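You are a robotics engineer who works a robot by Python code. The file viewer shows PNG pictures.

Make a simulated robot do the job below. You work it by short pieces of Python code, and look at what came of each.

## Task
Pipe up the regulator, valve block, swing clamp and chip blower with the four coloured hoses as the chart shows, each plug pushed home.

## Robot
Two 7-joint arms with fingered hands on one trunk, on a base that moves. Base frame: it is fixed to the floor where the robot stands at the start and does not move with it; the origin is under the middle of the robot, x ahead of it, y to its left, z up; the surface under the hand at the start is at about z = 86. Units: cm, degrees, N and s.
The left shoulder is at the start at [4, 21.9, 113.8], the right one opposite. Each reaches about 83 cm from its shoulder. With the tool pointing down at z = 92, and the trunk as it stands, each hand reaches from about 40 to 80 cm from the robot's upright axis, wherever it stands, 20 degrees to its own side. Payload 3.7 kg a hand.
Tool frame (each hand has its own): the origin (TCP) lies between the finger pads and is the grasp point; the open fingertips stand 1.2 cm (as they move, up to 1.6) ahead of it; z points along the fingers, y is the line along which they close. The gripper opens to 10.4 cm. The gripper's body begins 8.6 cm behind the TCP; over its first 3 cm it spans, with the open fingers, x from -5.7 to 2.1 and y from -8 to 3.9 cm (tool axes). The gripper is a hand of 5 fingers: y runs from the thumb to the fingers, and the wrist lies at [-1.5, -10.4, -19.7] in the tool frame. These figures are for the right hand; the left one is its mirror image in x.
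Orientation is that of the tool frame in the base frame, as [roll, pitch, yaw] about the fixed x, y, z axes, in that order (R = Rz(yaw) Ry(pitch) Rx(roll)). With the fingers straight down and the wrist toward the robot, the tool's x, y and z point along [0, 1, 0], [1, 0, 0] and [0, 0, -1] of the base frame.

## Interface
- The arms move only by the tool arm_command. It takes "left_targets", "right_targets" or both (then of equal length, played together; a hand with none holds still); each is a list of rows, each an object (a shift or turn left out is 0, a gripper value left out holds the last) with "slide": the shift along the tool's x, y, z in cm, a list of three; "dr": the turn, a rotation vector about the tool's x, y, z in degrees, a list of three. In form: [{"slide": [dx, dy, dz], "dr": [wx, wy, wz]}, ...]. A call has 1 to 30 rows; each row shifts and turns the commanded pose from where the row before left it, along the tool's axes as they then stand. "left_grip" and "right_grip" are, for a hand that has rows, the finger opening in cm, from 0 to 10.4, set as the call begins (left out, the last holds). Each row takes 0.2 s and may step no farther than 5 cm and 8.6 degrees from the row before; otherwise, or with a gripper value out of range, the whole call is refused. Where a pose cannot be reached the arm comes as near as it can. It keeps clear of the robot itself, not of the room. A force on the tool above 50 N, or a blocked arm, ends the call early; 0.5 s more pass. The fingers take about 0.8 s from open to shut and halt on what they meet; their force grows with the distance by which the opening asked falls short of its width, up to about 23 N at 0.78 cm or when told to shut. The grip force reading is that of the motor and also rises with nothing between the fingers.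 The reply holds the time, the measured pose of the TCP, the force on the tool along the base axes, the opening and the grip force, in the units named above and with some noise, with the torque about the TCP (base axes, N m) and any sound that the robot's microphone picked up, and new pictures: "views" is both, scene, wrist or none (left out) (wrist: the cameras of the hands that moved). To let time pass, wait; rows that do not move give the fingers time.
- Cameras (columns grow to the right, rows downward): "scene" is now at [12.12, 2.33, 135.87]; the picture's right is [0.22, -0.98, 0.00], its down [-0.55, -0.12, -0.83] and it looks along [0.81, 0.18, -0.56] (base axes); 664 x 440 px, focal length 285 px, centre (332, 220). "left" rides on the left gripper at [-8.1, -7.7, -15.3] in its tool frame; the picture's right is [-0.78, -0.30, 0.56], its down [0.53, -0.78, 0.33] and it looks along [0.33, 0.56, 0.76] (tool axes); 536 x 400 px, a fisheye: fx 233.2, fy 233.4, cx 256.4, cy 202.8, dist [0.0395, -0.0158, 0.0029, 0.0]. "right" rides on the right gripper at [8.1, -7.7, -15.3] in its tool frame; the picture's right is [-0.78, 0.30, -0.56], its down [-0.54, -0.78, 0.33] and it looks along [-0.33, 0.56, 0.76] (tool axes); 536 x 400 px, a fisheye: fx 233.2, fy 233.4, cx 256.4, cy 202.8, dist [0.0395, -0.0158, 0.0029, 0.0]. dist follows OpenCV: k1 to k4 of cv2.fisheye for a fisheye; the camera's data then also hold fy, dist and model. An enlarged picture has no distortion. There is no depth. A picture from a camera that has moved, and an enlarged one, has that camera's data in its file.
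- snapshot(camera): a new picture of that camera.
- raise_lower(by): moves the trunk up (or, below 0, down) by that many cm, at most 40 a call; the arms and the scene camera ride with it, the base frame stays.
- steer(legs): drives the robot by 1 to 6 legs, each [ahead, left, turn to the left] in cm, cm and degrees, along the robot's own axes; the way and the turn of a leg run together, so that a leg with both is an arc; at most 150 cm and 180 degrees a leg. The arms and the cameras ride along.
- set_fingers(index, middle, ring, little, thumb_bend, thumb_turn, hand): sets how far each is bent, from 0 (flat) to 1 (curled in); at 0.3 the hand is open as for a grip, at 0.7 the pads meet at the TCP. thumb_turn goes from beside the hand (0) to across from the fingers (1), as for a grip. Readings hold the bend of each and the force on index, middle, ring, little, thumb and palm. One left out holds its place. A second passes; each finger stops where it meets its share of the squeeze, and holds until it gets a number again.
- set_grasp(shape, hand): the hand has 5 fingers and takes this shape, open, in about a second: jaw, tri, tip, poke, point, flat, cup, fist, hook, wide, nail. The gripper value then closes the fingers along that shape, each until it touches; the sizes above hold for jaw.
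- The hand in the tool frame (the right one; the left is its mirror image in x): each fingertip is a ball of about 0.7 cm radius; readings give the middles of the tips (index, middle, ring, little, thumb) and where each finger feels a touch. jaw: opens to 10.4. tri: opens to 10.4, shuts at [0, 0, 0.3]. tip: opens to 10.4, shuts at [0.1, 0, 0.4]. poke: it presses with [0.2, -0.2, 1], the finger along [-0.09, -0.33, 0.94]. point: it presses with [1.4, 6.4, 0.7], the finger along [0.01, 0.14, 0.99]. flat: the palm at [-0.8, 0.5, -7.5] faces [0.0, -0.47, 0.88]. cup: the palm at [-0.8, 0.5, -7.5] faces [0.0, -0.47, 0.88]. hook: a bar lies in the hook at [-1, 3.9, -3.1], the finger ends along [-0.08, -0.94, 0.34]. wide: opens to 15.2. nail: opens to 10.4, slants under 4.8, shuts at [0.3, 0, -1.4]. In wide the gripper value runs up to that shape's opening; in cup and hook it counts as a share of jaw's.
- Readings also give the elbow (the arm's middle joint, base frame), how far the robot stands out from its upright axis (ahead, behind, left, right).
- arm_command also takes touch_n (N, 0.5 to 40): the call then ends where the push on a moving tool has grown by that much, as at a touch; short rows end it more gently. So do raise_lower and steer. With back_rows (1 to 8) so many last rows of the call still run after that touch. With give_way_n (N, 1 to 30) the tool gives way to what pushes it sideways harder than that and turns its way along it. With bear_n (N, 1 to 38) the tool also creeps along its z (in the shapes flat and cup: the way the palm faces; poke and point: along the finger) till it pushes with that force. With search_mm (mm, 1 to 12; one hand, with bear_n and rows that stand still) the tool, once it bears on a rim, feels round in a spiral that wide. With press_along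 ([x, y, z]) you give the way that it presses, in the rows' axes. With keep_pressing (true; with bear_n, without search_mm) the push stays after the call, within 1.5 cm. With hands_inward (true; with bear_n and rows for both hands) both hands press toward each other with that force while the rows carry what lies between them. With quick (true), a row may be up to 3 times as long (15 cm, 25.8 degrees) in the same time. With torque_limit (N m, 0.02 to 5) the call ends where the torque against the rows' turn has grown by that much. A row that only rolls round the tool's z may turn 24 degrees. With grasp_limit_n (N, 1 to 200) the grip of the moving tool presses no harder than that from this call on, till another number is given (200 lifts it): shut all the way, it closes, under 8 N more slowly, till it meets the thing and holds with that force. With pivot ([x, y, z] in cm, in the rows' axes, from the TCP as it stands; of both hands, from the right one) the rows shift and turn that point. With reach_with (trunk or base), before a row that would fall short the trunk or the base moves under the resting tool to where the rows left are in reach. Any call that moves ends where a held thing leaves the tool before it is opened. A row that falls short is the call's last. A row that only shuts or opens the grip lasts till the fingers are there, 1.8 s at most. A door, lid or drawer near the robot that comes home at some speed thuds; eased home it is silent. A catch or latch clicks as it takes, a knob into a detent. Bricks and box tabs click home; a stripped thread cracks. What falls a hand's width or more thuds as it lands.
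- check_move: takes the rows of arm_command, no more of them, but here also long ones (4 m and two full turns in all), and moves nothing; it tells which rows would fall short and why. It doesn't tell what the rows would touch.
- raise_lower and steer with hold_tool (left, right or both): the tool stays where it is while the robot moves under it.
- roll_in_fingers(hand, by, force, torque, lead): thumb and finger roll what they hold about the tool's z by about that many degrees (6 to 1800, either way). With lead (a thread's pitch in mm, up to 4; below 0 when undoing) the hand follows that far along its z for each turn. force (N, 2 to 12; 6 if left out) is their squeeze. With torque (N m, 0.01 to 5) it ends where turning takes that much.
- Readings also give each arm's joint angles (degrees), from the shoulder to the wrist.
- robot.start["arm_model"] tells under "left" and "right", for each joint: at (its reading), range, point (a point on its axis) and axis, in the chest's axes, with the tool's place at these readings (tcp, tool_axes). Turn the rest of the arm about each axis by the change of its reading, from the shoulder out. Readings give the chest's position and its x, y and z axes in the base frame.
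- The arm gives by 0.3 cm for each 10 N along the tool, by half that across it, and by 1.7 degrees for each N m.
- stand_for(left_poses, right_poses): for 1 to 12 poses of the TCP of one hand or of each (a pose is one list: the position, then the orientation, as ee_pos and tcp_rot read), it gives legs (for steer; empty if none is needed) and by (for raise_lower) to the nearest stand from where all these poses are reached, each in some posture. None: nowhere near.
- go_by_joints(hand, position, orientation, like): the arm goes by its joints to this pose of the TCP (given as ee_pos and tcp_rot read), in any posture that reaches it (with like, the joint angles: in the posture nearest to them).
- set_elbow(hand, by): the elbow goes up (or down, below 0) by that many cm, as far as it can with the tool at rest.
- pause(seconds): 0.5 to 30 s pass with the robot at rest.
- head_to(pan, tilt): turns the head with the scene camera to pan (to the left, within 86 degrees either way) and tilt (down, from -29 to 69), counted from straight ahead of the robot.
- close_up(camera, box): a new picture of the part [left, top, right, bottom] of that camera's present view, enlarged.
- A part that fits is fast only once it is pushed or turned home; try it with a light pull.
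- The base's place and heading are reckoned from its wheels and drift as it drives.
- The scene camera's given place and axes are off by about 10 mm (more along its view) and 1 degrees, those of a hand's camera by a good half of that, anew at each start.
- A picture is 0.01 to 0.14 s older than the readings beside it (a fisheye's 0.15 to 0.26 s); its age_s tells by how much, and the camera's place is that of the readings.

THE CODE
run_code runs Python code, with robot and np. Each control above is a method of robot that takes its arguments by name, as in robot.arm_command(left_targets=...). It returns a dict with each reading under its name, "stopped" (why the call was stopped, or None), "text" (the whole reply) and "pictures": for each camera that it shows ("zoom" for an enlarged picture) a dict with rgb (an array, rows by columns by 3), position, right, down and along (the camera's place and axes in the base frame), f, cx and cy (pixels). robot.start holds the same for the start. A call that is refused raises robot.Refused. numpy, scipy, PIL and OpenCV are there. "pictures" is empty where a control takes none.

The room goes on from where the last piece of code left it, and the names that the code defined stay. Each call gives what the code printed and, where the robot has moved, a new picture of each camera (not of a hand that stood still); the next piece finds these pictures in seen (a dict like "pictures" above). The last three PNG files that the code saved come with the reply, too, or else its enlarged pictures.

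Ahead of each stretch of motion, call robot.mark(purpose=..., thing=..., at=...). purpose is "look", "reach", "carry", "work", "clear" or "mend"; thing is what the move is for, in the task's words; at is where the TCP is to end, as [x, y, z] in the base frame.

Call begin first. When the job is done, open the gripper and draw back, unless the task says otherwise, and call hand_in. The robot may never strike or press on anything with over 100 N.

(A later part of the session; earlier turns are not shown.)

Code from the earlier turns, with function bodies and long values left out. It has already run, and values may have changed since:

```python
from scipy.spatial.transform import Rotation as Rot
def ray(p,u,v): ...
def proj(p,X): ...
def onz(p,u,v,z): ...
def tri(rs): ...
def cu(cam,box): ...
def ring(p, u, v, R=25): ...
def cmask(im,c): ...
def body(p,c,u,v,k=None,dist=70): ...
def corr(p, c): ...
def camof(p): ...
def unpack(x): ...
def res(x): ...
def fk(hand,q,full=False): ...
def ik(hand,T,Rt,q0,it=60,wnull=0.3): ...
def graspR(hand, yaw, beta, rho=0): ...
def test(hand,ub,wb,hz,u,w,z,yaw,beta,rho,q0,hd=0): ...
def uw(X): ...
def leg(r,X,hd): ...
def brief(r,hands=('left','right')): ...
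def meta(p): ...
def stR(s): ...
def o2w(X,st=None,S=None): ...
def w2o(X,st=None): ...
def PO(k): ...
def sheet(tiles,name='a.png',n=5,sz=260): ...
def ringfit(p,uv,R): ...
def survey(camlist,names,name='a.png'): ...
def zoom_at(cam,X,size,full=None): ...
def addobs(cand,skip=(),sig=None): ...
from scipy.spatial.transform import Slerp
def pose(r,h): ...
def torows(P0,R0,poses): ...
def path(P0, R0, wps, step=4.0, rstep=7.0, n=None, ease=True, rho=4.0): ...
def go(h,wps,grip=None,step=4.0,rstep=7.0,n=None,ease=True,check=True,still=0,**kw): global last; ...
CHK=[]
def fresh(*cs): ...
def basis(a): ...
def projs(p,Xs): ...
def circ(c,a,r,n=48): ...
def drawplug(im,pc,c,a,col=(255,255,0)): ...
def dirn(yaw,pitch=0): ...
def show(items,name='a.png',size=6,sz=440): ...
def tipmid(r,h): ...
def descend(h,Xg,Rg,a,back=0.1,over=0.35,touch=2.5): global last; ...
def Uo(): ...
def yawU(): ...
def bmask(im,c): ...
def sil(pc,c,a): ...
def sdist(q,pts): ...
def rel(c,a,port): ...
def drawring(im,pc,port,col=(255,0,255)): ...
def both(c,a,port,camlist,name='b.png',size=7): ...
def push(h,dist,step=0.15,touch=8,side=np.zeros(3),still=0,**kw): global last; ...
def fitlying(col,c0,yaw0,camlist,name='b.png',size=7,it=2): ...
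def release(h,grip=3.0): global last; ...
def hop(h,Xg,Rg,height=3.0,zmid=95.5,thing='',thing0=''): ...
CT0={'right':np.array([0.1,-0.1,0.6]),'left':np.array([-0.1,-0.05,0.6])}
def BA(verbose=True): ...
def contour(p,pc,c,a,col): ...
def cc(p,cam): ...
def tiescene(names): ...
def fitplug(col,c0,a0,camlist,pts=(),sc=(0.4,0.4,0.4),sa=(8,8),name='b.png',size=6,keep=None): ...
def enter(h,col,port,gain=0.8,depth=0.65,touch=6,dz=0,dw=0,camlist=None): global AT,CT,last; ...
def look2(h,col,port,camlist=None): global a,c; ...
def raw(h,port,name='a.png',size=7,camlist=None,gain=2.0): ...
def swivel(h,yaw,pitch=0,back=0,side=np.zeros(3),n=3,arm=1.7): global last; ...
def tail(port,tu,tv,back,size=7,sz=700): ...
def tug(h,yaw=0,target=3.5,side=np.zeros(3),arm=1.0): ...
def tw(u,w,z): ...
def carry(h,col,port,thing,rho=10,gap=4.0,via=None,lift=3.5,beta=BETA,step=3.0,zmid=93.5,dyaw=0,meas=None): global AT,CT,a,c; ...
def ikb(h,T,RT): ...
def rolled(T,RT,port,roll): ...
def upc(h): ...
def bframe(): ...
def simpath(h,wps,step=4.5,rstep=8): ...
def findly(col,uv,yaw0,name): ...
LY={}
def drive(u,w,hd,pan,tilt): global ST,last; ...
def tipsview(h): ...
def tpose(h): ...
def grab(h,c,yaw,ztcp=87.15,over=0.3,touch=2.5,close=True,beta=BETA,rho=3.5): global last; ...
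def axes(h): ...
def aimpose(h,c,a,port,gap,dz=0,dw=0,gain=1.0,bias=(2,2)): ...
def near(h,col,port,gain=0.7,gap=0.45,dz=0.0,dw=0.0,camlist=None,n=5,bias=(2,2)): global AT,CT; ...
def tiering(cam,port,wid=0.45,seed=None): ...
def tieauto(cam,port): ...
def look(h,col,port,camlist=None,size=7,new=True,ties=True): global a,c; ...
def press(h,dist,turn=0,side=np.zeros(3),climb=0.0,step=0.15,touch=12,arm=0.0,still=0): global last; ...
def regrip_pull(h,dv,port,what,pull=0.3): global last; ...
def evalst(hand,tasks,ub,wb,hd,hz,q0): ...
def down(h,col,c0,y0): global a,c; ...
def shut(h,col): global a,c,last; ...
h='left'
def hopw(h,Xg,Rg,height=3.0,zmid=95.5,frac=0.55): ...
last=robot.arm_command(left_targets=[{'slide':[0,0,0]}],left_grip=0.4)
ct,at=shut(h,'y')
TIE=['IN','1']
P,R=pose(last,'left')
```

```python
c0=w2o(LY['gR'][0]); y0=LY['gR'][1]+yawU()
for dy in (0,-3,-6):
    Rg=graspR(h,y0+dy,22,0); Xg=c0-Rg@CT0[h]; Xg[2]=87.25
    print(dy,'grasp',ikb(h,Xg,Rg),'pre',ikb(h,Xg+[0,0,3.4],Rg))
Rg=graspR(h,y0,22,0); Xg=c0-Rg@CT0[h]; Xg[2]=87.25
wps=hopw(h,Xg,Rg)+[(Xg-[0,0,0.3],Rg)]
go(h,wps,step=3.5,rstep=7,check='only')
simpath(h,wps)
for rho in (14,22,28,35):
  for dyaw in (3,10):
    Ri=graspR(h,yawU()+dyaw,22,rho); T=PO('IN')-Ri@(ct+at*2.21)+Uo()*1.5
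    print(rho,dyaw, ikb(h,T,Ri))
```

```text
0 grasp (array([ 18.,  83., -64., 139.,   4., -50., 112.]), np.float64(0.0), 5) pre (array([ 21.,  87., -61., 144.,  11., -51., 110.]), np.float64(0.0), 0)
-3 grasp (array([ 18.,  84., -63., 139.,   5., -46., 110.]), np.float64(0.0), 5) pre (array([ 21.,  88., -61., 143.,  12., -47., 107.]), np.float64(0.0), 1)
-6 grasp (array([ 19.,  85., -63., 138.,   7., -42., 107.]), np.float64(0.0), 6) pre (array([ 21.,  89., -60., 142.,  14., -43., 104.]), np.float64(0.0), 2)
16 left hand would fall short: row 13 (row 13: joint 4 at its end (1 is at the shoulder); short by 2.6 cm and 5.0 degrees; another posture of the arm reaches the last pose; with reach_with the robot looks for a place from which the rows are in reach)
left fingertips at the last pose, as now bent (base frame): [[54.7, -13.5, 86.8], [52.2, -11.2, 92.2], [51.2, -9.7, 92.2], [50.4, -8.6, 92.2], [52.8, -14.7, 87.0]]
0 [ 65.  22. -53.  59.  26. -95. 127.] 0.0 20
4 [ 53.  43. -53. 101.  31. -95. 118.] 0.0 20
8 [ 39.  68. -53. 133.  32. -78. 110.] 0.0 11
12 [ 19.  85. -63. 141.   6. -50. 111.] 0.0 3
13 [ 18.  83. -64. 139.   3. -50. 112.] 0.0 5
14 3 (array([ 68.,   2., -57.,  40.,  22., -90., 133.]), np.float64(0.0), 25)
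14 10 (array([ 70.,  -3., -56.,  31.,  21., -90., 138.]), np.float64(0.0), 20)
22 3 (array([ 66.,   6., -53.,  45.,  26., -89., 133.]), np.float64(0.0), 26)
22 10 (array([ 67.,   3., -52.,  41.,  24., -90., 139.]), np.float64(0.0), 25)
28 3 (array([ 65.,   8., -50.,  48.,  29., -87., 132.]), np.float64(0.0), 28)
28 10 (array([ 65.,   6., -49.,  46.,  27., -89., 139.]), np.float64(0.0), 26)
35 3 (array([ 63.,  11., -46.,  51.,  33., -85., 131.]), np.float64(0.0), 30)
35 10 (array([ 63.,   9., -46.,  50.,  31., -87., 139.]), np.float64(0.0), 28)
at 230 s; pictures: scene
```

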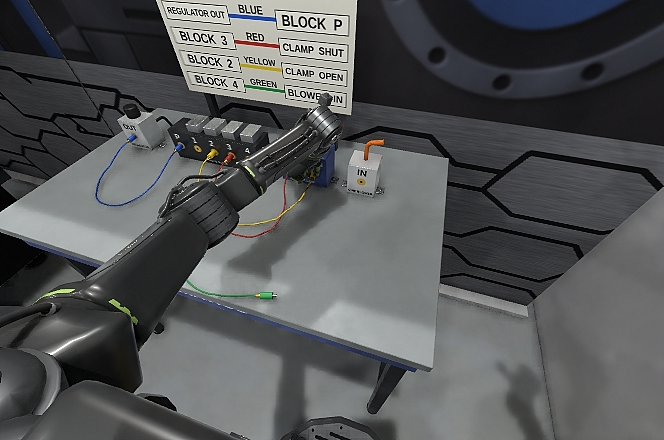

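```python
def hopg(h,Xg,Rg,height,off):
    P,R=pose(last,h); u=Uo(); pre=Xg+[0,0,height]+off
    mid=Slerp([0,1],Rot.from_matrix(np.array([R,Rg])))
    return [(P-u*2+[0,0,3],R),((P+pre)/2*[1,1,0]+[0,0,95],mid(0.6).as_matrix()),(pre+u*4+[0,0,1.0],mid(0.95).as_matrix()),(pre,Rg)]
for rho,dy,height,offu in ((0,0,2.2,0),(3,0,2.2,0),(3,-3,2.2,0),(3,-3,2.2,1.0),(0,-3,2.2,1.0),(5,-3,2.2,1.0)):
    Rg=graspR(h,y0+dy,22,rho); Xg=c0-Rg@CT0[h]; Xg[2]=87.25
    wps=hopg(h,Xg,Rg,height,Uo()*offu)+[(Xg+[0,0,1.4],Rg),(Xg-[0,0,0.3],Rg)]
    print(rho,dy,height,offu,ikb(h,Xg,Rg),ikb(h,wps[3][0],Rg))
    P,R=pose(last,h); r=robot.check_move(left_targets=path(P,R,wps,3.5,7)); print('   ',r['text'].split('\n')[0][:200])
```

```text
0 0 2.2 0 (array([ 18.,  83., -64., 139.,   4., -50., 112.]), np.float64(0.0), 5) (array([ 20.,  86., -62., 142.,   8., -51., 111.]), np.float64(0.0), 2)
    every row is in reach
3 0 2.2 0 (array([ 19.,  83., -62., 139.,  11., -49., 109.]), np.float64(0.0), 5) (array([ 21.,  86., -60., 142.,  15., -50., 107.]), np.float64(0.0), 2)
    every row is in reach
3 -3 2.2 0 (array([ 19.,  84., -61., 138.,  13., -45., 105.]), np.float64(0.0), 6) (array([ 21.,  87., -59., 141.,  17., -46., 104.]), np.float64(0.0), 3)
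    every row is in reach
3 -3 2.2 1.0 (array([ 19.,  84., -61., 138.,  13., -45., 105.]), np.float64(0.0), 6) (array([ 22.,  85., -59., 139.,  20., -47., 101.]), np.float64(0.0), 5)
    every row is in reach
0 -3 2.2 1.0 (array([ 18.,  84., -63., 139.,   5., -46., 110.]), np.float64(0.0), 5) (array([ 22.,  86., -61., 140.,  12., -47., 106.]), np.float64(0.0), 4)
    every row is in reach
5 -3 2.2 1.0 (array([ 19.,  84., -60., 137.,  18., -45., 102.]), np.float64(0.0), 7) (array([ 22.,  85., -58., 138.,  25., -47.,  98.]), np.float64(0.0), 6)
    every row is in reach
at 230 s; pictures: scene
```

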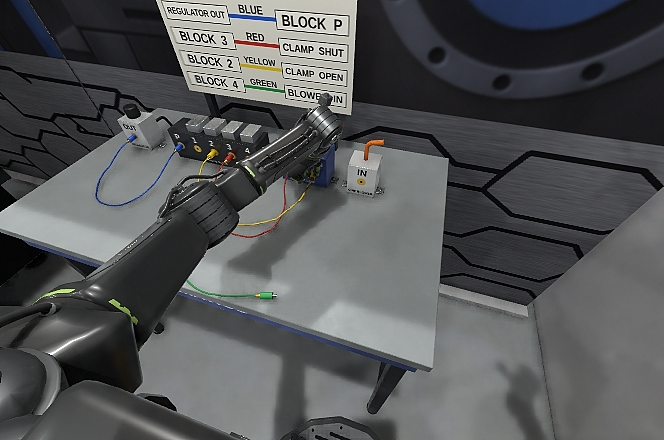

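```python
Rg=graspR(h,y0,22,0); Xg=c0-Rg@CT0[h]; Xg[2]=87.25
def hopg(h,Xg,Rg,height,off):
    P,R=pose(last,h); u=Uo(); pre=Xg+[0,0,height]+off
    mid=Slerp([0,1],Rot.from_matrix(np.array([R,Rg])))
    return [(P-u*1.2-R[:,2]*3.2,R),((P+pre)/2*[1,1,0]+[0,0,95],mid(0.6).as_matrix()),(pre+u*4+[0,0,1.2],mid(0.95).as_matrix()),(pre,Rg)]
wps=hopg(h,Xg,Rg,2.3,Uo()*0.25)
go(h,wps,step=3.5,rstep=7,check='only')
if 'every row' in CHK[-1]:
    robot.mark(purpose='clear',thing='right plug of the yellow hose',at=[float(v) for v in wps[0][0]])
    release(h,2.4)
    wps=hopg(h,Xg,Rg,2.3,Uo()*0.25)
    robot.mark(purpose='reach',thing='right plug of the green hose',at=[float(v) for v in Xg])
    go(h,wps,step=3.5,rstep=7,check=False)
    fresh('scene',h)
    c1,y1=fitlying('g',c0,y0,[h]); print(c1,y1,c0,y0)
```

```text
15 every row is in reach
left fingertips at the last pose, as now bent (base frame): [[55.0, -13.4, 89.4], [52.4, -11.2, 94.8], [51.4, -9.6, 94.8], [50.7, -8.5, 94.9], [53.1, -14.6, 89.6]]
rows 15 miss [-0.23 -0.22  0.5 ] [-0.43  0.41  0.66]
t 237.2 stopped None base [24.52, -43.0, 8.2] chest [24.93, -42.97, 121.95]
left [53.85, -13.88, 90.05] [-179.4, 22.2, 116.7] F [0.1, 1.6, -0.1] T [0.0, 0.01, -0.02] w 2.53 gf 0.0 q [19.7, 85.5, -59.9, 143.2, 10.7, -52.1, 110.1]
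   tips [[0.02, 1.99, 0.41], [0.93, -0.41, -4.64], [2.43, -0.61, -5.52], [3.58, -0.89, -6.18], [-0.05, -1.96, 0.34]] ff [0.0, 0.1, 0.0, 0.0, 0.0, 0.0]
  >> left joints allow a turn about the tool's z of: [320.0, 0.0]
plug [ 54.24 -13.86  86.78] yaw,pitch [-64.65  -0.1 ] sd [0.04 0.04 0.02 0.48 0.29] shifts [-0.01 -0.  ]
plug [ 54.25 -13.86  86.78] yaw,pitch [-64.6  -0.1] sd [0.04 0.04 0.02 0.47 0.29] shifts [-0.01  0.  ]
[ 54.25 -13.86  86.78] -64.59870972254123 [ 53.94 -14.02  86.78] -64.18208067323685
at 237 s; pictures: scene, left, b.png
```

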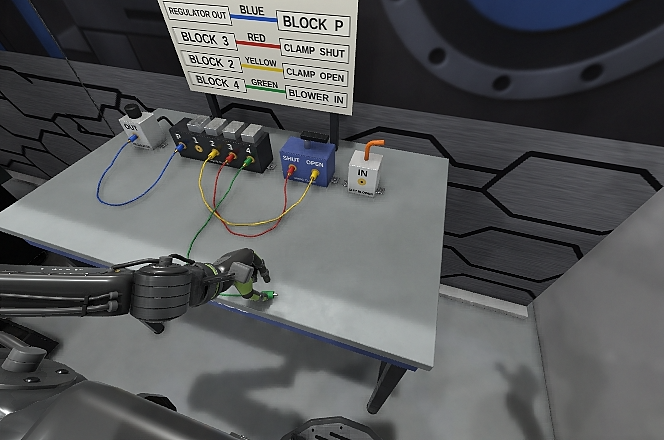

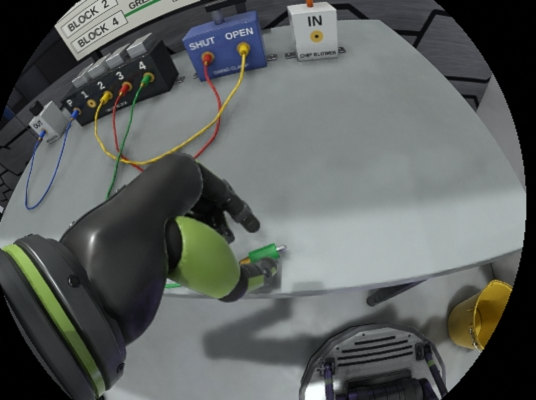

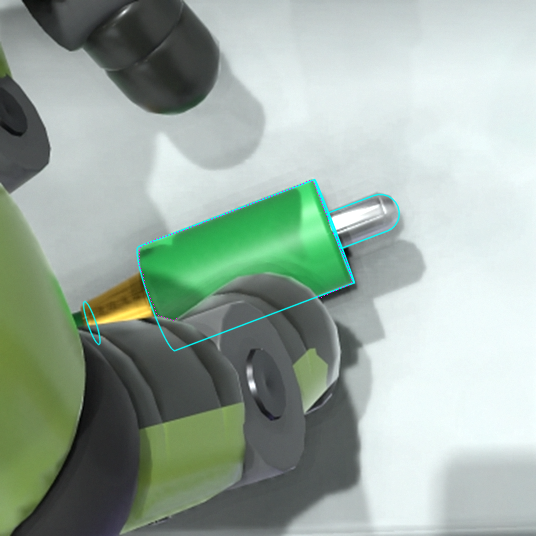

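```python
off=wps[-1][0]-pose(last,h)[0]; print(off, pose(last,h)[0]-tpose(h)[0])
grab(h,c1-off*[0.8,0.8,0],y1,ztcp=87.25+0.35,rho=0,over=0.75,close=False)
fresh('scene',h); P,R=tpose(h)
c,a=fitplug('g',P+R@CT0[h],dirn(y1),[h],sc=(.5,.5,.03),sa=(8,1)); print('in tool',R.T@(c-P),R.T@a)
```

```text
[ 0.23  0.22 -0.5 ] [-0.39 -0.11  0.15]
t 240.3 stopped stopped in row 11 (left hand): the force on the tool changed by as much as was asked; the commanded pose now lies on the row's line, as far along as the tool got base [24.52, -43.0, 8.2] chest [24.92, -42.96, 121.95]
left [53.55, -13.9, 87.29] [-179.7, 22.3, 115.6] F [-0.2, -1.2, 0.5] T [0.0, 0.04, 0.0] w 2.47 gf 0.1 q [16.5, 83.3, -61.8, 139.9, 3.9, -49.7, 111.9]
   tips [[-0.09, 1.93, 0.46], [0.93, -0.41, -4.64], [2.43, -0.61, -5.52], [3.58, -0.89, -6.18], [-0.05, -1.96, 0.34]] ff [0.0, 0.0, 0.1, 0.0, 0.0, 0.0]
  >> left joints allow a turn about the tool's z of: [40.0, -90.0]
  >> stopped in row 11 (left hand): the force on the tool changed by as much as was asked; the commanded pose now lies on the row's line, as far along as the tool got
aim [ 53.57 -13.81  87.6 ]
plug [ 54.06 -14.11  86.85] yaw,pitch [-63.74  -0.34] sd [0.04 0.04 0.03 0.61 0.9 ] shifts [-0.02 -0.03]
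in tool [-0.11  0.06  0.5 ] [-0.92  0.01  0.38]
at 240 s; pictures: scene, left, b.png
```

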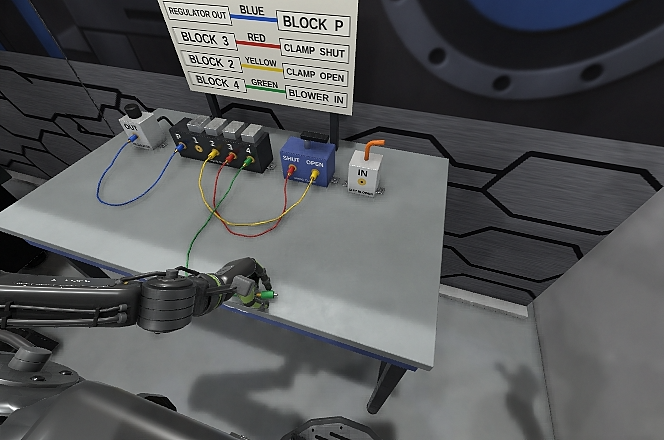

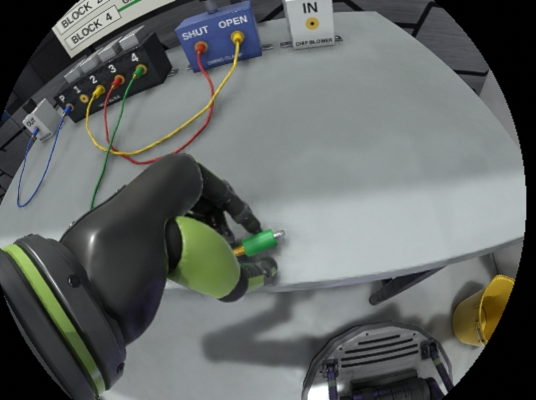

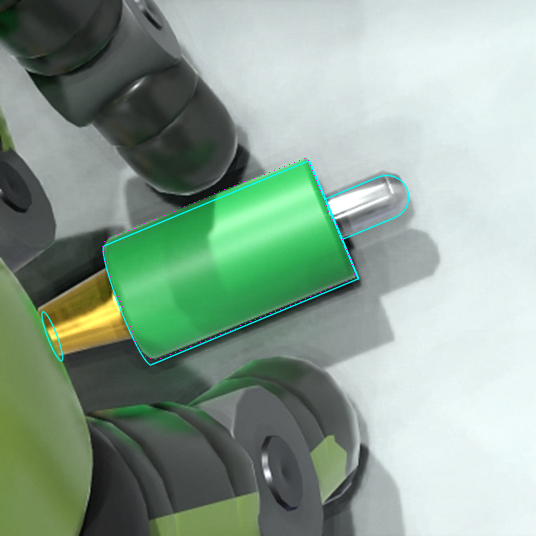

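```python
last=robot.arm_command(left_targets=[{'slide':[0.03,0.12,0]}]); brief(last,(h,))
ct,at=shut(h,'g')
```

```text
t 240.8 stopped None base [24.52, -43.01, 8.2] chest [24.91, -42.98, 121.95]
left [53.54, -13.62, 87.29] [-179.8, 22.3, 115.5] F [-0.8, 0.3, 0.0] T [-0.02, 0.02, 0.04] w 2.48 gf 0.2 q [16.6, 83.3, -61.8, 139.6, 4.1, -49.5, 111.8]
   tips [[0.01, 1.9, 0.4], [0.93, -0.41, -4.64], [2.43, -0.61, -5.52], [3.58, -0.89, -6.18], [-0.05, -1.96, 0.34]] ff [0.7, 0.1, 0.0, 0.1, 0.1, 0.0]
  >> left_touch: [[0.45, 1.88, 1.13], -, -, -, -]
  >> left joints allow a turn about the tool's z of: [40.0, -90.0]
t 241.9 stopped None base [24.52, -43.0, 8.2] chest [24.93, -42.97, 121.95]
left [53.53, -13.59, 87.27] [-179.7, 22.2, 115.6] F [0.6, -0.4, 0.0] T [-0.01, -0.01, -0.04] w 1.38 gf 20.8 q [16.6, 83.4, -61.8, 139.6, 4.2, -49.5, 111.7]
   tips [[-0.07, 0.85, 0.33], [0.88, -0.38, -4.79], [2.43, -0.61, -5.52], [3.68, -0.75, -6.34], [0.01, -1.46, 0.21]] ff [7.5, 0.1, 0.0, 0.1, 7.9, 0.0]
  >> left_mean force: [0.0, 0.2, 1.36]
  >> left_touch: [[-0.15, 0.46, 0.35], -, -, -, [-0.02, -1.06, 0.4]]
  >> right_mean force: [-0.12, 0.04, -0.21]
  >> left joints allow a turn about the tool's z of: [40.0, -90.0]
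plug [ 53.63 -14.26  86.86] yaw,pitch [-65.1   -0.47] sd [0.04 0.04 0.03 0.73 0.83] shifts [-0. -0.]
in tool [-0.19 -0.36  0.46] [-0.92 -0.01  0.39]
at 242 s; pictures: scene, left, c.png
```

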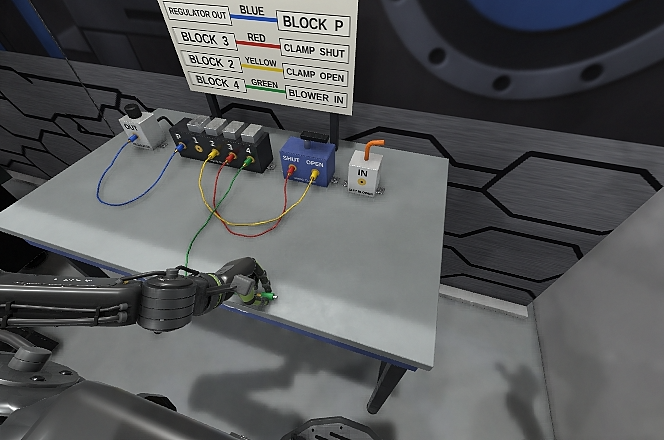

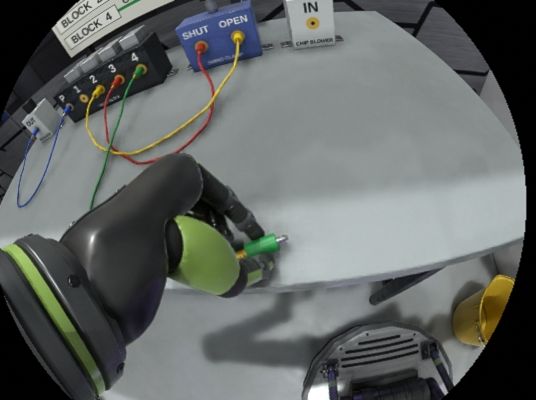

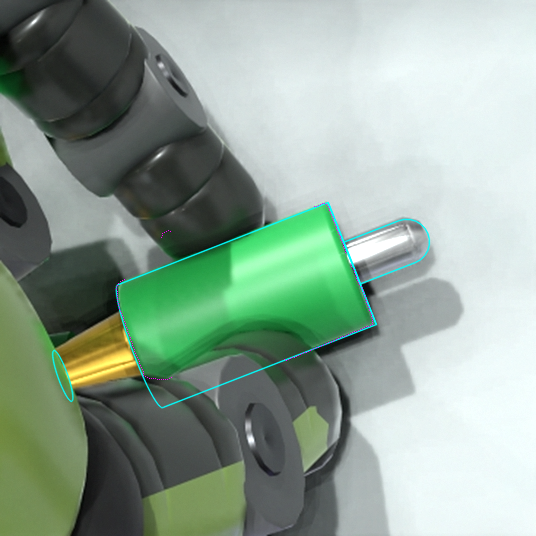

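```python
last=robot.pause(seconds=0.5); brief(last,(h,))
```

```text
t 242.6 stopped None base [24.52, -43.0, 8.2] chest [24.92, -42.96, 121.95]
left [53.58, -13.61, 87.31] [-179.7, 22.2, 115.6] F [0.9, 1.5, 0.0] T [-0.01, -0.03, 0.0] w 1.08 gf 10.3 q [16.7, 83.3, -61.7, 139.6, 4.3, -49.6, 111.6]
   tips [[-0.03, 0.99, 0.44], [0.81, -0.44, -5.52], [2.49, -0.76, -6.16], [3.6, -0.69, -6.84], [-0.01, -1.45, 0.23]] ff [8.8, 0.0, 0.0, 0.0, 8.4, 0.0]
  >> left_mean force: [-0.14, -0.28, 0.17]
  >> left_touch: [[-0.09, 0.62, 0.41], -, -, -, [-0.01, -0.94, 0.43]]
  >> right_mean force: [0.38, -0.23, 0.3]
at 243 s; pictures: scene
```

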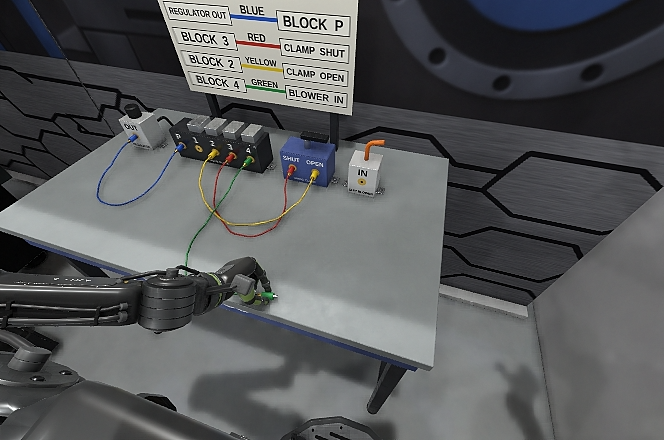

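```python
P,R=pose(last,h)
robot.mark(purpose='mend',thing='firmer pinch on the right plug of the green hose',at=[float(v) for v in P])
last=robot.arm_command(left_targets=[{'slide':[0,-0.06,0]}],left_grip=2.2); brief(last,(h,))
fresh(h); P,R=tpose(h)
c,a=fitplug('g',c,a,[h],sc=(.4,.4,.03),sa=(8,1),name='b.png'); print('in tool',R.T@(c-P),R.T@a)
```

```text
t 243.7 stopped None base [24.52, -43.0, 8.2] chest [24.92, -42.97, 121.95]
left [53.53, -13.79, 87.17] [-179.7, 22.2, 115.6] F [-0.1, 0.4, 0.9] T [0.01, 0.01, -0.02] w 2.22 gf 0.1 q [16.6, 83.2, -61.8, 139.7, 4.2, -49.7, 111.6]
   tips [[-0.08, 1.71, 0.43], [0.82, -0.38, -5.29], [2.45, -0.74, -6.0], [3.69, -0.78, -6.62], [-0.09, -1.78, 0.23]] ff [0.1, 0.0, 0.1, 0.0, 1.1, 0.0]
  >> left_touch: [-, -, -, -, [0.64, -1.97, 1.11]]
  >> left joints allow a turn about the tool's z of: [40.0, -90.0]
plug [ 53.73 -14.19  86.88] yaw,pitch [-66.05  -0.95] sd [0.04 0.04 0.03 0.6  0.86] shifts [-0.01 -0.03]
in tool [-0.18 -0.18  0.42] [-0.92 -0.03  0.39]
at 244 s; pictures: scene, left, b.png
```

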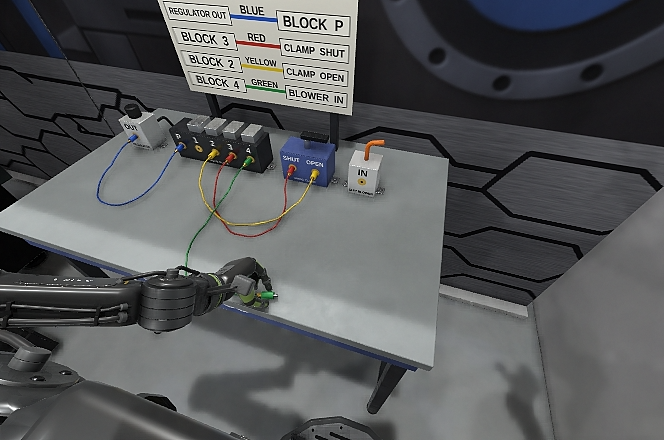

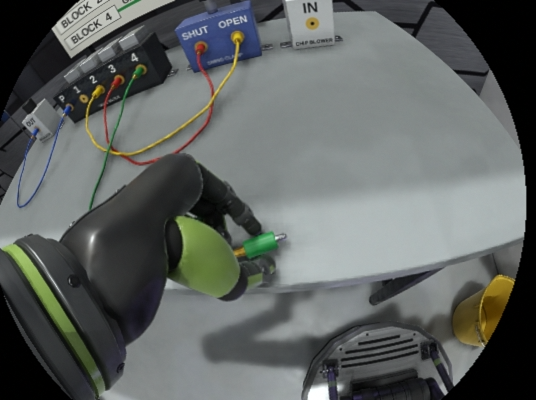

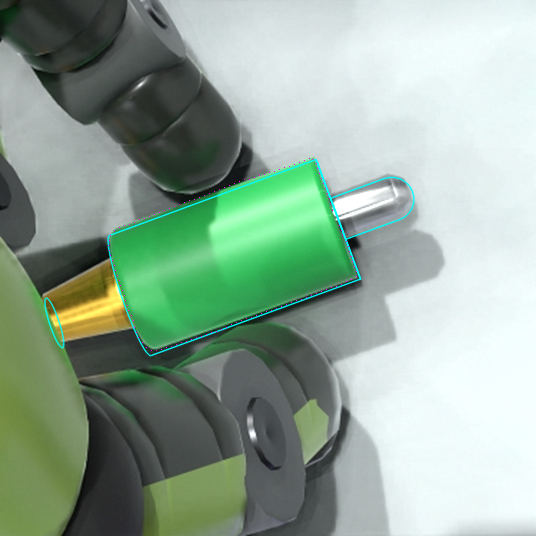

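```python
ct,at=shut(h,'g')
```

```text
t 244.6 stopped None base [24.52, -43.01, 8.2] chest [24.91, -42.99, 121.95]
left [53.5, -13.78, 87.22] [-179.7, 22.3, 115.6] F [0.8, 0.4, 1.7] T [0.0, 0.01, 0.0] w 0.85 gf 13.9 q [16.6, 83.3, -61.8, 139.8, 4.2, -49.6, 111.7]
   tips [[-0.05, 1.04, 0.42], [0.83, -0.25, -4.89], [2.51, -0.63, -5.6], [3.62, -0.84, -6.25], [0.02, -1.45, 0.29]] ff [7.6, 0.1, 0.0, 0.0, 8.2, 0.0]
  >> left_mean force: [-0.7, 0.04, 2.19]
  >> left_touch: [[-0.02, 0.55, 0.53], -, -, -, [0.01, -0.95, 0.41]]
  >> right_mean force: [0.17, 0.02, -0.18]
  >> left joints allow a turn about the tool's z of: [40.0, -90.0]
plug [ 53.62 -14.21  86.91] yaw,pitch [-66.75  -1.06] sd [0.04 0.04 0.03 0.51 0.59] shifts [-0.01 -0.03]
in tool [-0.14 -0.27  0.42] [-0.92 -0.04  0.4 ]
at 245 s; pictures: scene, left, c.png
```

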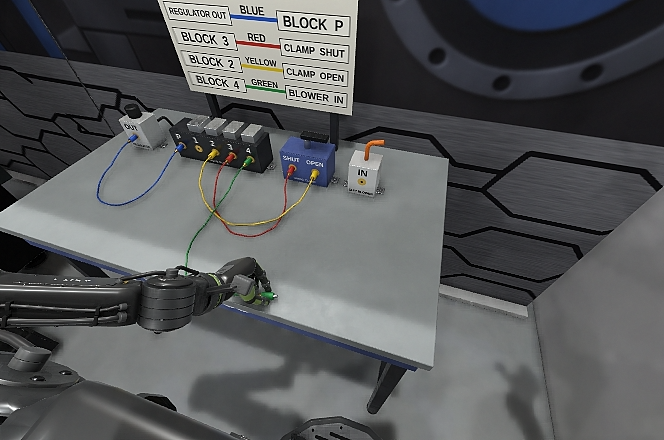

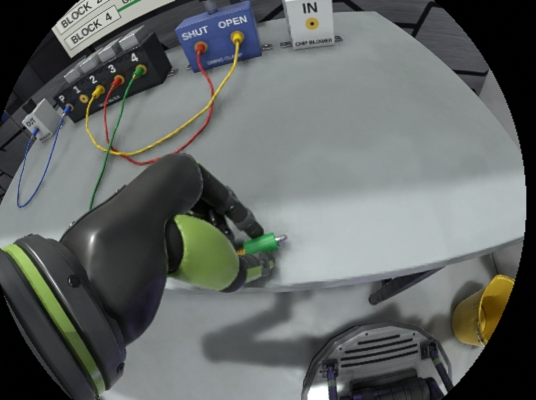

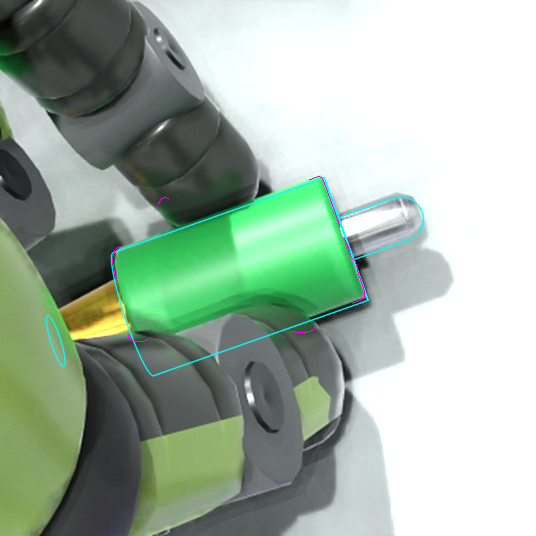

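```python
last=robot.pause(seconds=0.5); brief(last,(h,))
```

```text
t 245.1 stopped None base [24.52, -43.01, 8.2] chest [24.91, -43.0, 121.95]
left [53.5, -13.8, 87.21] [-179.7, 22.3, 115.6] F [-0.2, -0.6, 1.4] T [-0.02, -0.02, 0.02] w 0.97 gf 12.2 q [16.5, 83.3, -61.8, 139.8, 4.1, -49.6, 111.8]
   tips [[-0.05, 1.04, 0.42], [0.76, -0.26, -5.29], [2.36, -0.72, -6.02], [3.57, -0.85, -6.65], [0.04, -1.27, 0.27]] ff [10.9, 0.0, 0.0, 0.1, 11.3, 0.0]
  >> left_mean force: [-0.15, -0.44, 2.06]
  >> left_touch: [[-0.09, 0.74, 0.54], -, -, -, [-0.01, -0.77, 0.41]]
  >> right_mean force: [-0.4, 0.23, 0.03]
at 245 s; pictures: scene
```

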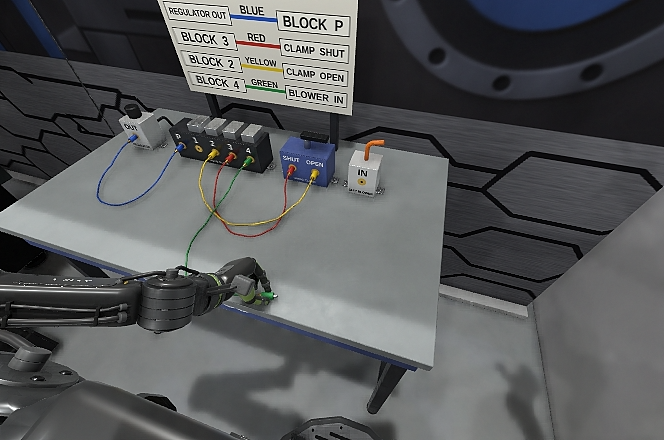

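```python
last=robot.arm_command(left_targets=[{'slide':[0,0,0]}]*2,left_grip=0.0,grasp_limit_n=23); brief(last,(h,))
```

```text
t 245.9 stopped None base [24.52, -43.01, 8.2] chest [24.92, -42.99, 121.95]
left [53.51, -13.78, 87.2] [-179.7, 22.2, 115.6] F [0.6, -0.4, 0.9] T [-0.01, 0.0, -0.01] w 1.09 gf 10.3 q [16.5, 83.3, -61.8, 139.7, 4.1, -49.6, 111.8]
   tips [[-0.05, 1.04, 0.42], [0.76, -0.32, -5.79], [2.49, -0.55, -6.41], [3.57, -0.58, -7.0], [0.04, -1.27, 0.27]] ff [9.5, 0.1, 0.0, 0.1, 9.5, 0.1]
  >> left_mean force: [0.2, -0.72, 1.72]
  >> left_touch: [[0.04, 0.59, 0.45], -, -, -, [-0.05, -0.79, 0.37]]
  >> right_mean force: [0.06, -0.14, 0.07]
  >> left joints allow a turn about the tool's z of: [40.0, -90.0]
at 246 s; pictures: scene
```

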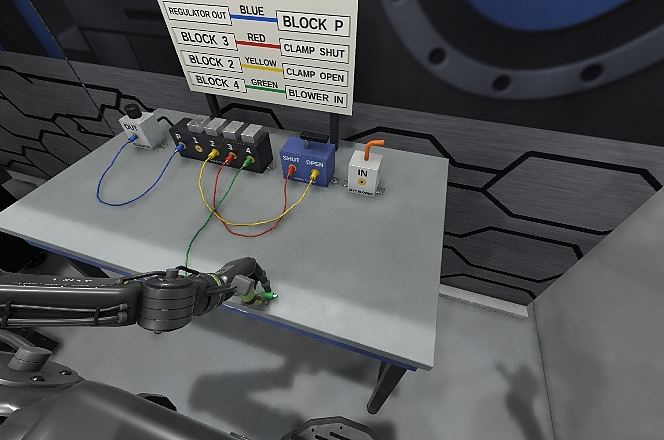

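```python
P,R=pose(last,h)
dv=R.T@np.array([0,0,0.10])+np.array([0,-0.04,0])
last=robot.arm_command(left_targets=[{'slide':[float(v) for v in dv]},{'slide':[0,0,0]},{'slide':[0,0,0]}],left_grip=2.2,grasp_limit_n=200); brief(last,(h,))
fresh(h); P,R=tpose(h)
c,a=fitplug('g',c,a,[h],sc=(.4,.4,.03),sa=(8,1),name='b.png'); print('in tool',R.T@(c-P),R.T@a)
```

```text
t 247.0 stopped None base [24.52, -43.0, 8.2] chest [24.93, -42.97, 121.95]
left [53.7, -13.78, 87.28] [-179.7, 22.2, 115.6] F [-0.3, 0.0, -0.6] T [0.03, -0.01, 0.04] w 2.07 gf 0.0 q [16.6, 83.4, -61.7, 139.9, 4.3, -49.7, 111.7]
   tips [[-0.01, 1.73, 0.37], [0.78, -0.43, -5.46], [2.52, -0.61, -6.21], [3.71, -0.66, -6.85], [-0.01, -1.74, 0.22]] ff [0.0, 0.0, 0.1, 0.0, 0.1, 0.0]
  >> left_mean force: [0.19, -0.34, 0.52]
  >> right_mean force: [0.05, -0.12, -0.03]
  >> left joints allow a turn about the tool's z of: [40.0, -90.0]
plug [ 53.69 -14.33  86.92] yaw,pitch [-65.51  -1.11] sd [0.04 0.04 0.03 0.65 0.87] shifts [-0.   -0.01]
in tool [-0.12 -0.24  0.51] [-0.92 -0.02  0.4 ]
at 247 s; pictures: scene, left, b.png
```

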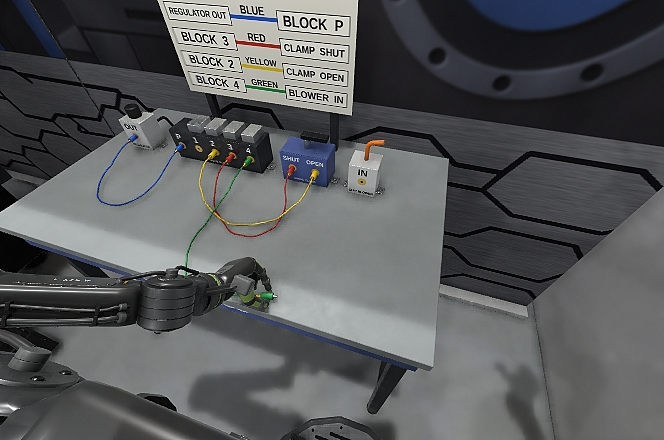

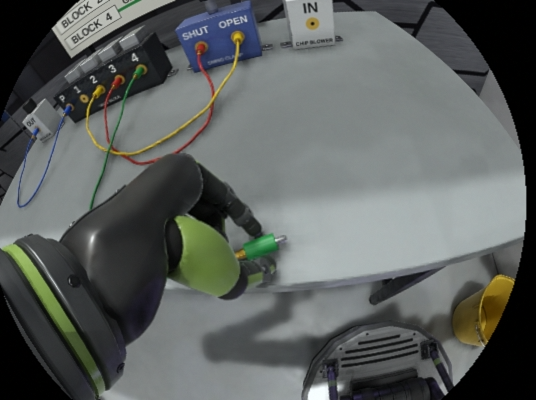

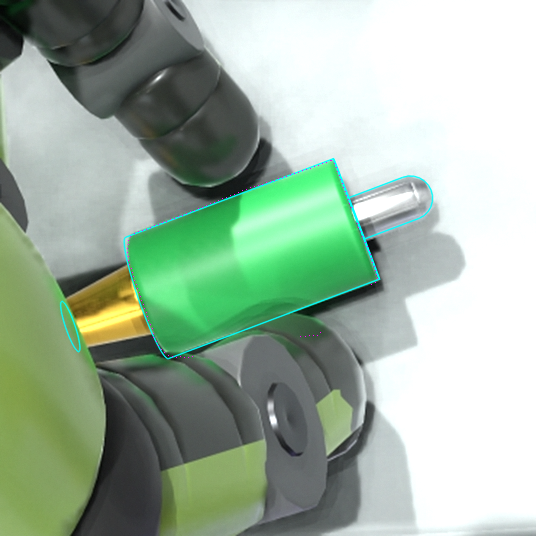

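```python
last=robot.arm_command(left_targets=[{'slide':[0,0,0]}]*4,left_grip=0.0); brief(last,(h,))
fresh(h); P,R=tpose(h)
c,a=fitplug('g',c,a,[h],sc=(.4,.4,.03),sa=(8,1),name='c.png'); ct,at=R.T@(c-P),R.T@a; print('in tool',ct,at)
```

```text
t 248.5 stopped None base [24.52, -43.01, 8.2] chest [24.92, -42.97, 121.95]
left [53.7, -13.8, 87.32] [-179.7, 22.3, 115.6] F [-0.3, -0.5, -0.1] T [0.0, 0.0, -0.01] w 0.94 gf 10.4 q [16.6, 83.4, -61.7, 140.0, 4.3, -49.7, 111.7]
   tips [[-0.09, 1.14, 0.42], [0.87, -0.37, -5.39], [2.52, -0.73, -6.19], [3.73, -0.78, -6.83], [-0.07, -1.27, 0.18]] ff [11.9, 0.0, 0.0, 0.0, 12.3, 0.0]
  >> left_mean force: [0.06, -0.04, 0.43]
  >> left_touch: [[0.0, 0.69, 0.45], -, -, -, [0.01, -0.69, 0.41]]
  >> right_mean force: [0.17, 0.04, 0.19]
  >> left joints allow a turn about the tool's z of: [40.0, -90.0]
plug [ 53.73 -14.29  86.93] yaw,pitch [-67.21  -1.6 ] sd [0.04 0.04 0.03 0.58 0.76] shifts [-0.01 -0.01]
in tool [-0.06 -0.17  0.52] [-0.91 -0.05  0.4 ]
at 248 s; pictures: scene, left, c.png
```

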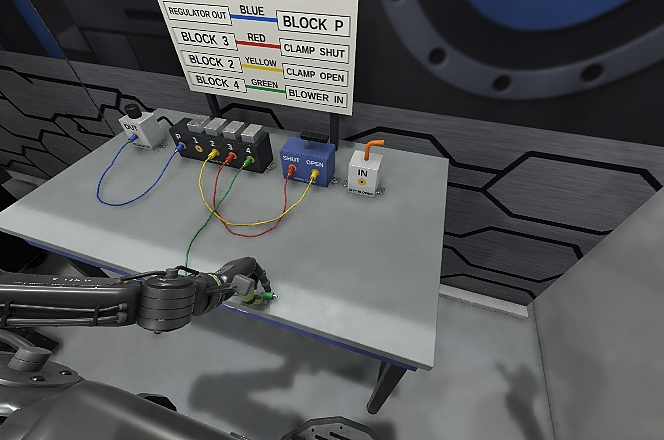

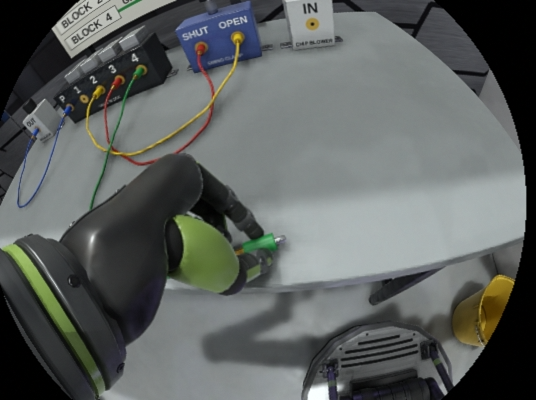

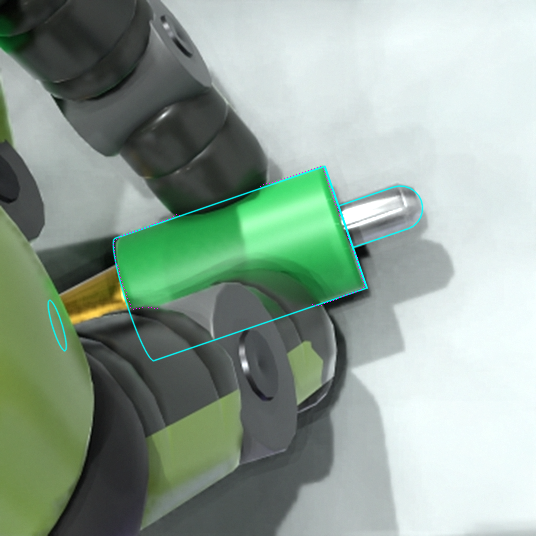

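```python
def st(tag):
    print(tag,'t',last['t'],'pos',last['left_ee_pos'],'w',last['left_gripper_width'],'gf',last['left_grasp_force'],'ff',last['left_finger forces'][0],last['left_finger forces'][4],last.get('left_touch'),last.get('left_mean force'))
Z=[{'slide':[0,0,0]}]
P,R=pose(last,h); dv=R.T@np.array([0,0,-0.08])
last=robot.arm_command(left_targets=[{'slide':[float(v) for v in dv]}],left_grip=1.8); st('open')
last=robot.arm_command(left_targets=Z*2,left_grip=0.0,grasp_limit_n=7); st(7)
for lim in (11,15,19,23):
    last=robot.arm_command(left_targets=Z*2,grasp_limit_n=lim); st(lim)
    if last['left_grasp_force']<lim-5: break
```

```text
open t 249.6 pos [53.63, -13.87, 87.25] w 1.73 gf 0.1 ff 0.0 0.1 None None
7 t 251.0 pos [53.64, -13.89, 87.26] w 1.02 gf 7.3 ff 6.3 6.1 [[0.06, 0.64, 0.52], None, None, None, [0.03, -0.88, 0.39]] [-0.03, 0.01, 0.17]
11 t 251.8 pos [53.63, -13.88, 87.27] w 0.87 gf 11.0 ff 9.9 10.0 [[-0.1, 0.59, 0.5], None, None, None, [-0.08, -0.8, 0.45]] [0.05, -0.01, 0.38]
15 t 252.3 pos [53.63, -13.88, 87.26] w 0.98 gf 15.1 ff 11.1 11.0 [[-0.83, 0.42, 0.33], None, None, None, [-0.14, -0.85, 0.4]] [0.03, -0.28, 0.84]
19 t 253.7 pos [53.66, -13.91, 87.42] w 0.78 gf 19.1 ff 16.2 15.6 [[0.06, 0.51, 0.38], None, None, None, [0.62, -0.73, 0.43]] [0.37, -0.78, 2.88]
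23 t 255.1 pos [53.6, -13.77, 87.22] w 0.01 gf 9.6 ff 0.0 0.1 None [0.5, -0.29, 2.43]
at 255 s; pictures: scene, left
```

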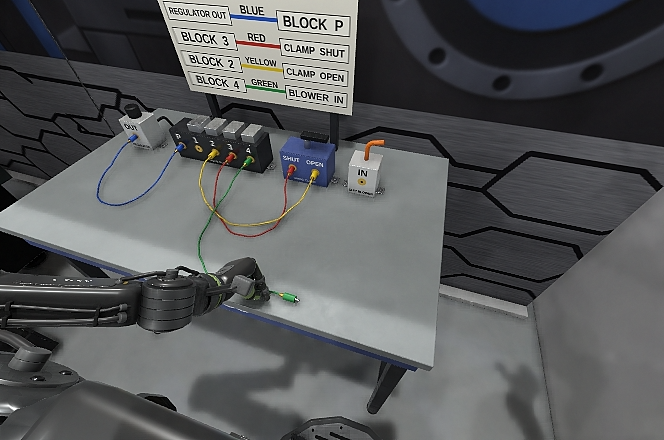

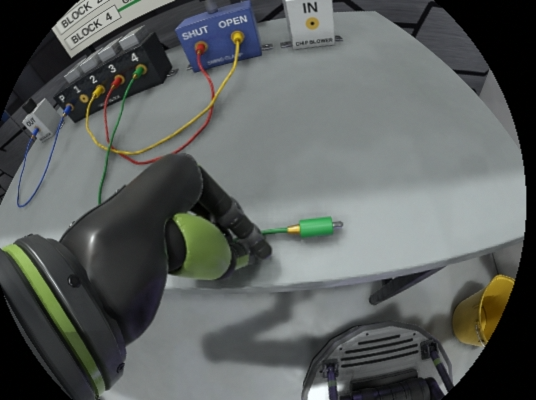

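```python
brief(last,(h,))
TIE=['IN','1']; tiescene(TIE); LY['gR']=findly('g',(290,297),-75,'b.png'); c0=w2o(LY['gR'][0]); y0=LY['gR'][1]+yawU(); print(c0,y0)
c1,y1=fitlying('g',c0,y0,[h],name='c.png'); print(c1,y1)
fresh(h,'scene'); P,R=tpose(h)
sheet([zoom_at(h,P+(c1-P)*0.3,12)['rgb'],zoom_at('scene',P+(c1-P)*0.3,16)['rgb']],'a.png',2,700)
for rho,beta in ((0,22),(0,17),(2,22)):
    Rg=graspR(h,y1,beta,rho); Xg=c1-Rg@CT0[h]+(pose(last,h)[0]-P); Xg[2]=87.25
    print(rho,beta,ikb(h,Xg,Rg),ikb(h,Xg+[0,0,1.8],Rg))
```

```text
t 255.1 stopped stopped in row 2 (left hand): the held thing left the tool; the commanded pose is now the measured one base [24.52, -43.0, 8.2] chest [24.92, -42.97, 121.95]
left [53.6, -13.77, 87.22] [-179.7, 22.1, 115.6] F [0.2, 0.1, -0.9] T [-0.01, 0.01, 0.01] w 0.01 gf 9.6 q [16.5, 83.3, -61.8, 139.8, 4.1, -49.7, 111.8]
   tips [[-0.36, -0.72, -0.06], [0.83, -0.32, -4.8], [2.57, -0.62, -5.55], [3.76, -0.85, -6.16], [0.68, 0.31, -0.09]] ff [0.0, 0.0, 0.1, 0.1, 0.1, 0.1]
  >> left_mean force: [0.5, -0.29, 2.43]
  >> right_mean force: [-0.01, -0.11, -0.09]
  >> left joints allow a turn about the tool's z of: [40.0, -90.0]
  >> stopped in row 2 (left hand): the held thing left the tool; the commanded pose is now the measured one
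scene shifts [0.02 0.04 0.03] [0.05 0.03 0.05]
plug [ 55.39 -18.51  86.79] yaw,pitch [-82.75  -0.04] sd [0.04 0.04 0.02 0.44 0.3 ] shifts [ 0.   -0.02]
plug [ 55.39 -18.52  86.79] yaw,pitch [-82.77  -0.03] sd [0.04 0.04 0.02 0.45 0.3 ] shifts [ 0.   -0.02]
plug [ 55.39 -18.52  86.79] yaw,pitch [-82.82  -0.03] sd [0.04 0.04 0.02 0.45 0.3 ] shifts [ 0.   -0.02]
g table frame 52.9 -26.8 yaw -90.8
[ 55.39 -18.52  86.79] -82.81764581857355
plug [ 55.33 -18.59  86.79] yaw,pitch [-82.78   0.  ] sd [0.04 0.04 0.02 0.43 0.3 ] shifts [-0.01 -0.02]
plug [ 55.33 -18.59  86.79] yaw,pitch [-82.71   0.01] sd [0.04 0.04 0.02 0.43 0.3 ] shifts [-0.01 -0.02]
[ 55.33 -18.59  86.79] -82.70725530359486
0 22 (array([ 23.,  78., -63., 136.,  19., -41.,  86.]), np.float64(0.0), 8) (array([ 25.,  79., -61., 138.,  23., -42.,  85.]), np.float64(0.0), 6)
0 17 (array([ 24.,  75., -62., 137.,  19., -50.,  83.]), np.float64(0.0), 7) (array([ 26.,  76., -61., 140.,  23., -51.,  82.]), np.float64(0.0), 4)
2 22 (array([ 25.,  77., -62., 135.,  24., -42.,  83.]), np.float64(0.0), 9) (array([ 26.,  79., -61., 137.,  28., -44.,  82.]), np.float64(0.0), 7)
at 255 s; pictures: b.png, c.png, a.png
```

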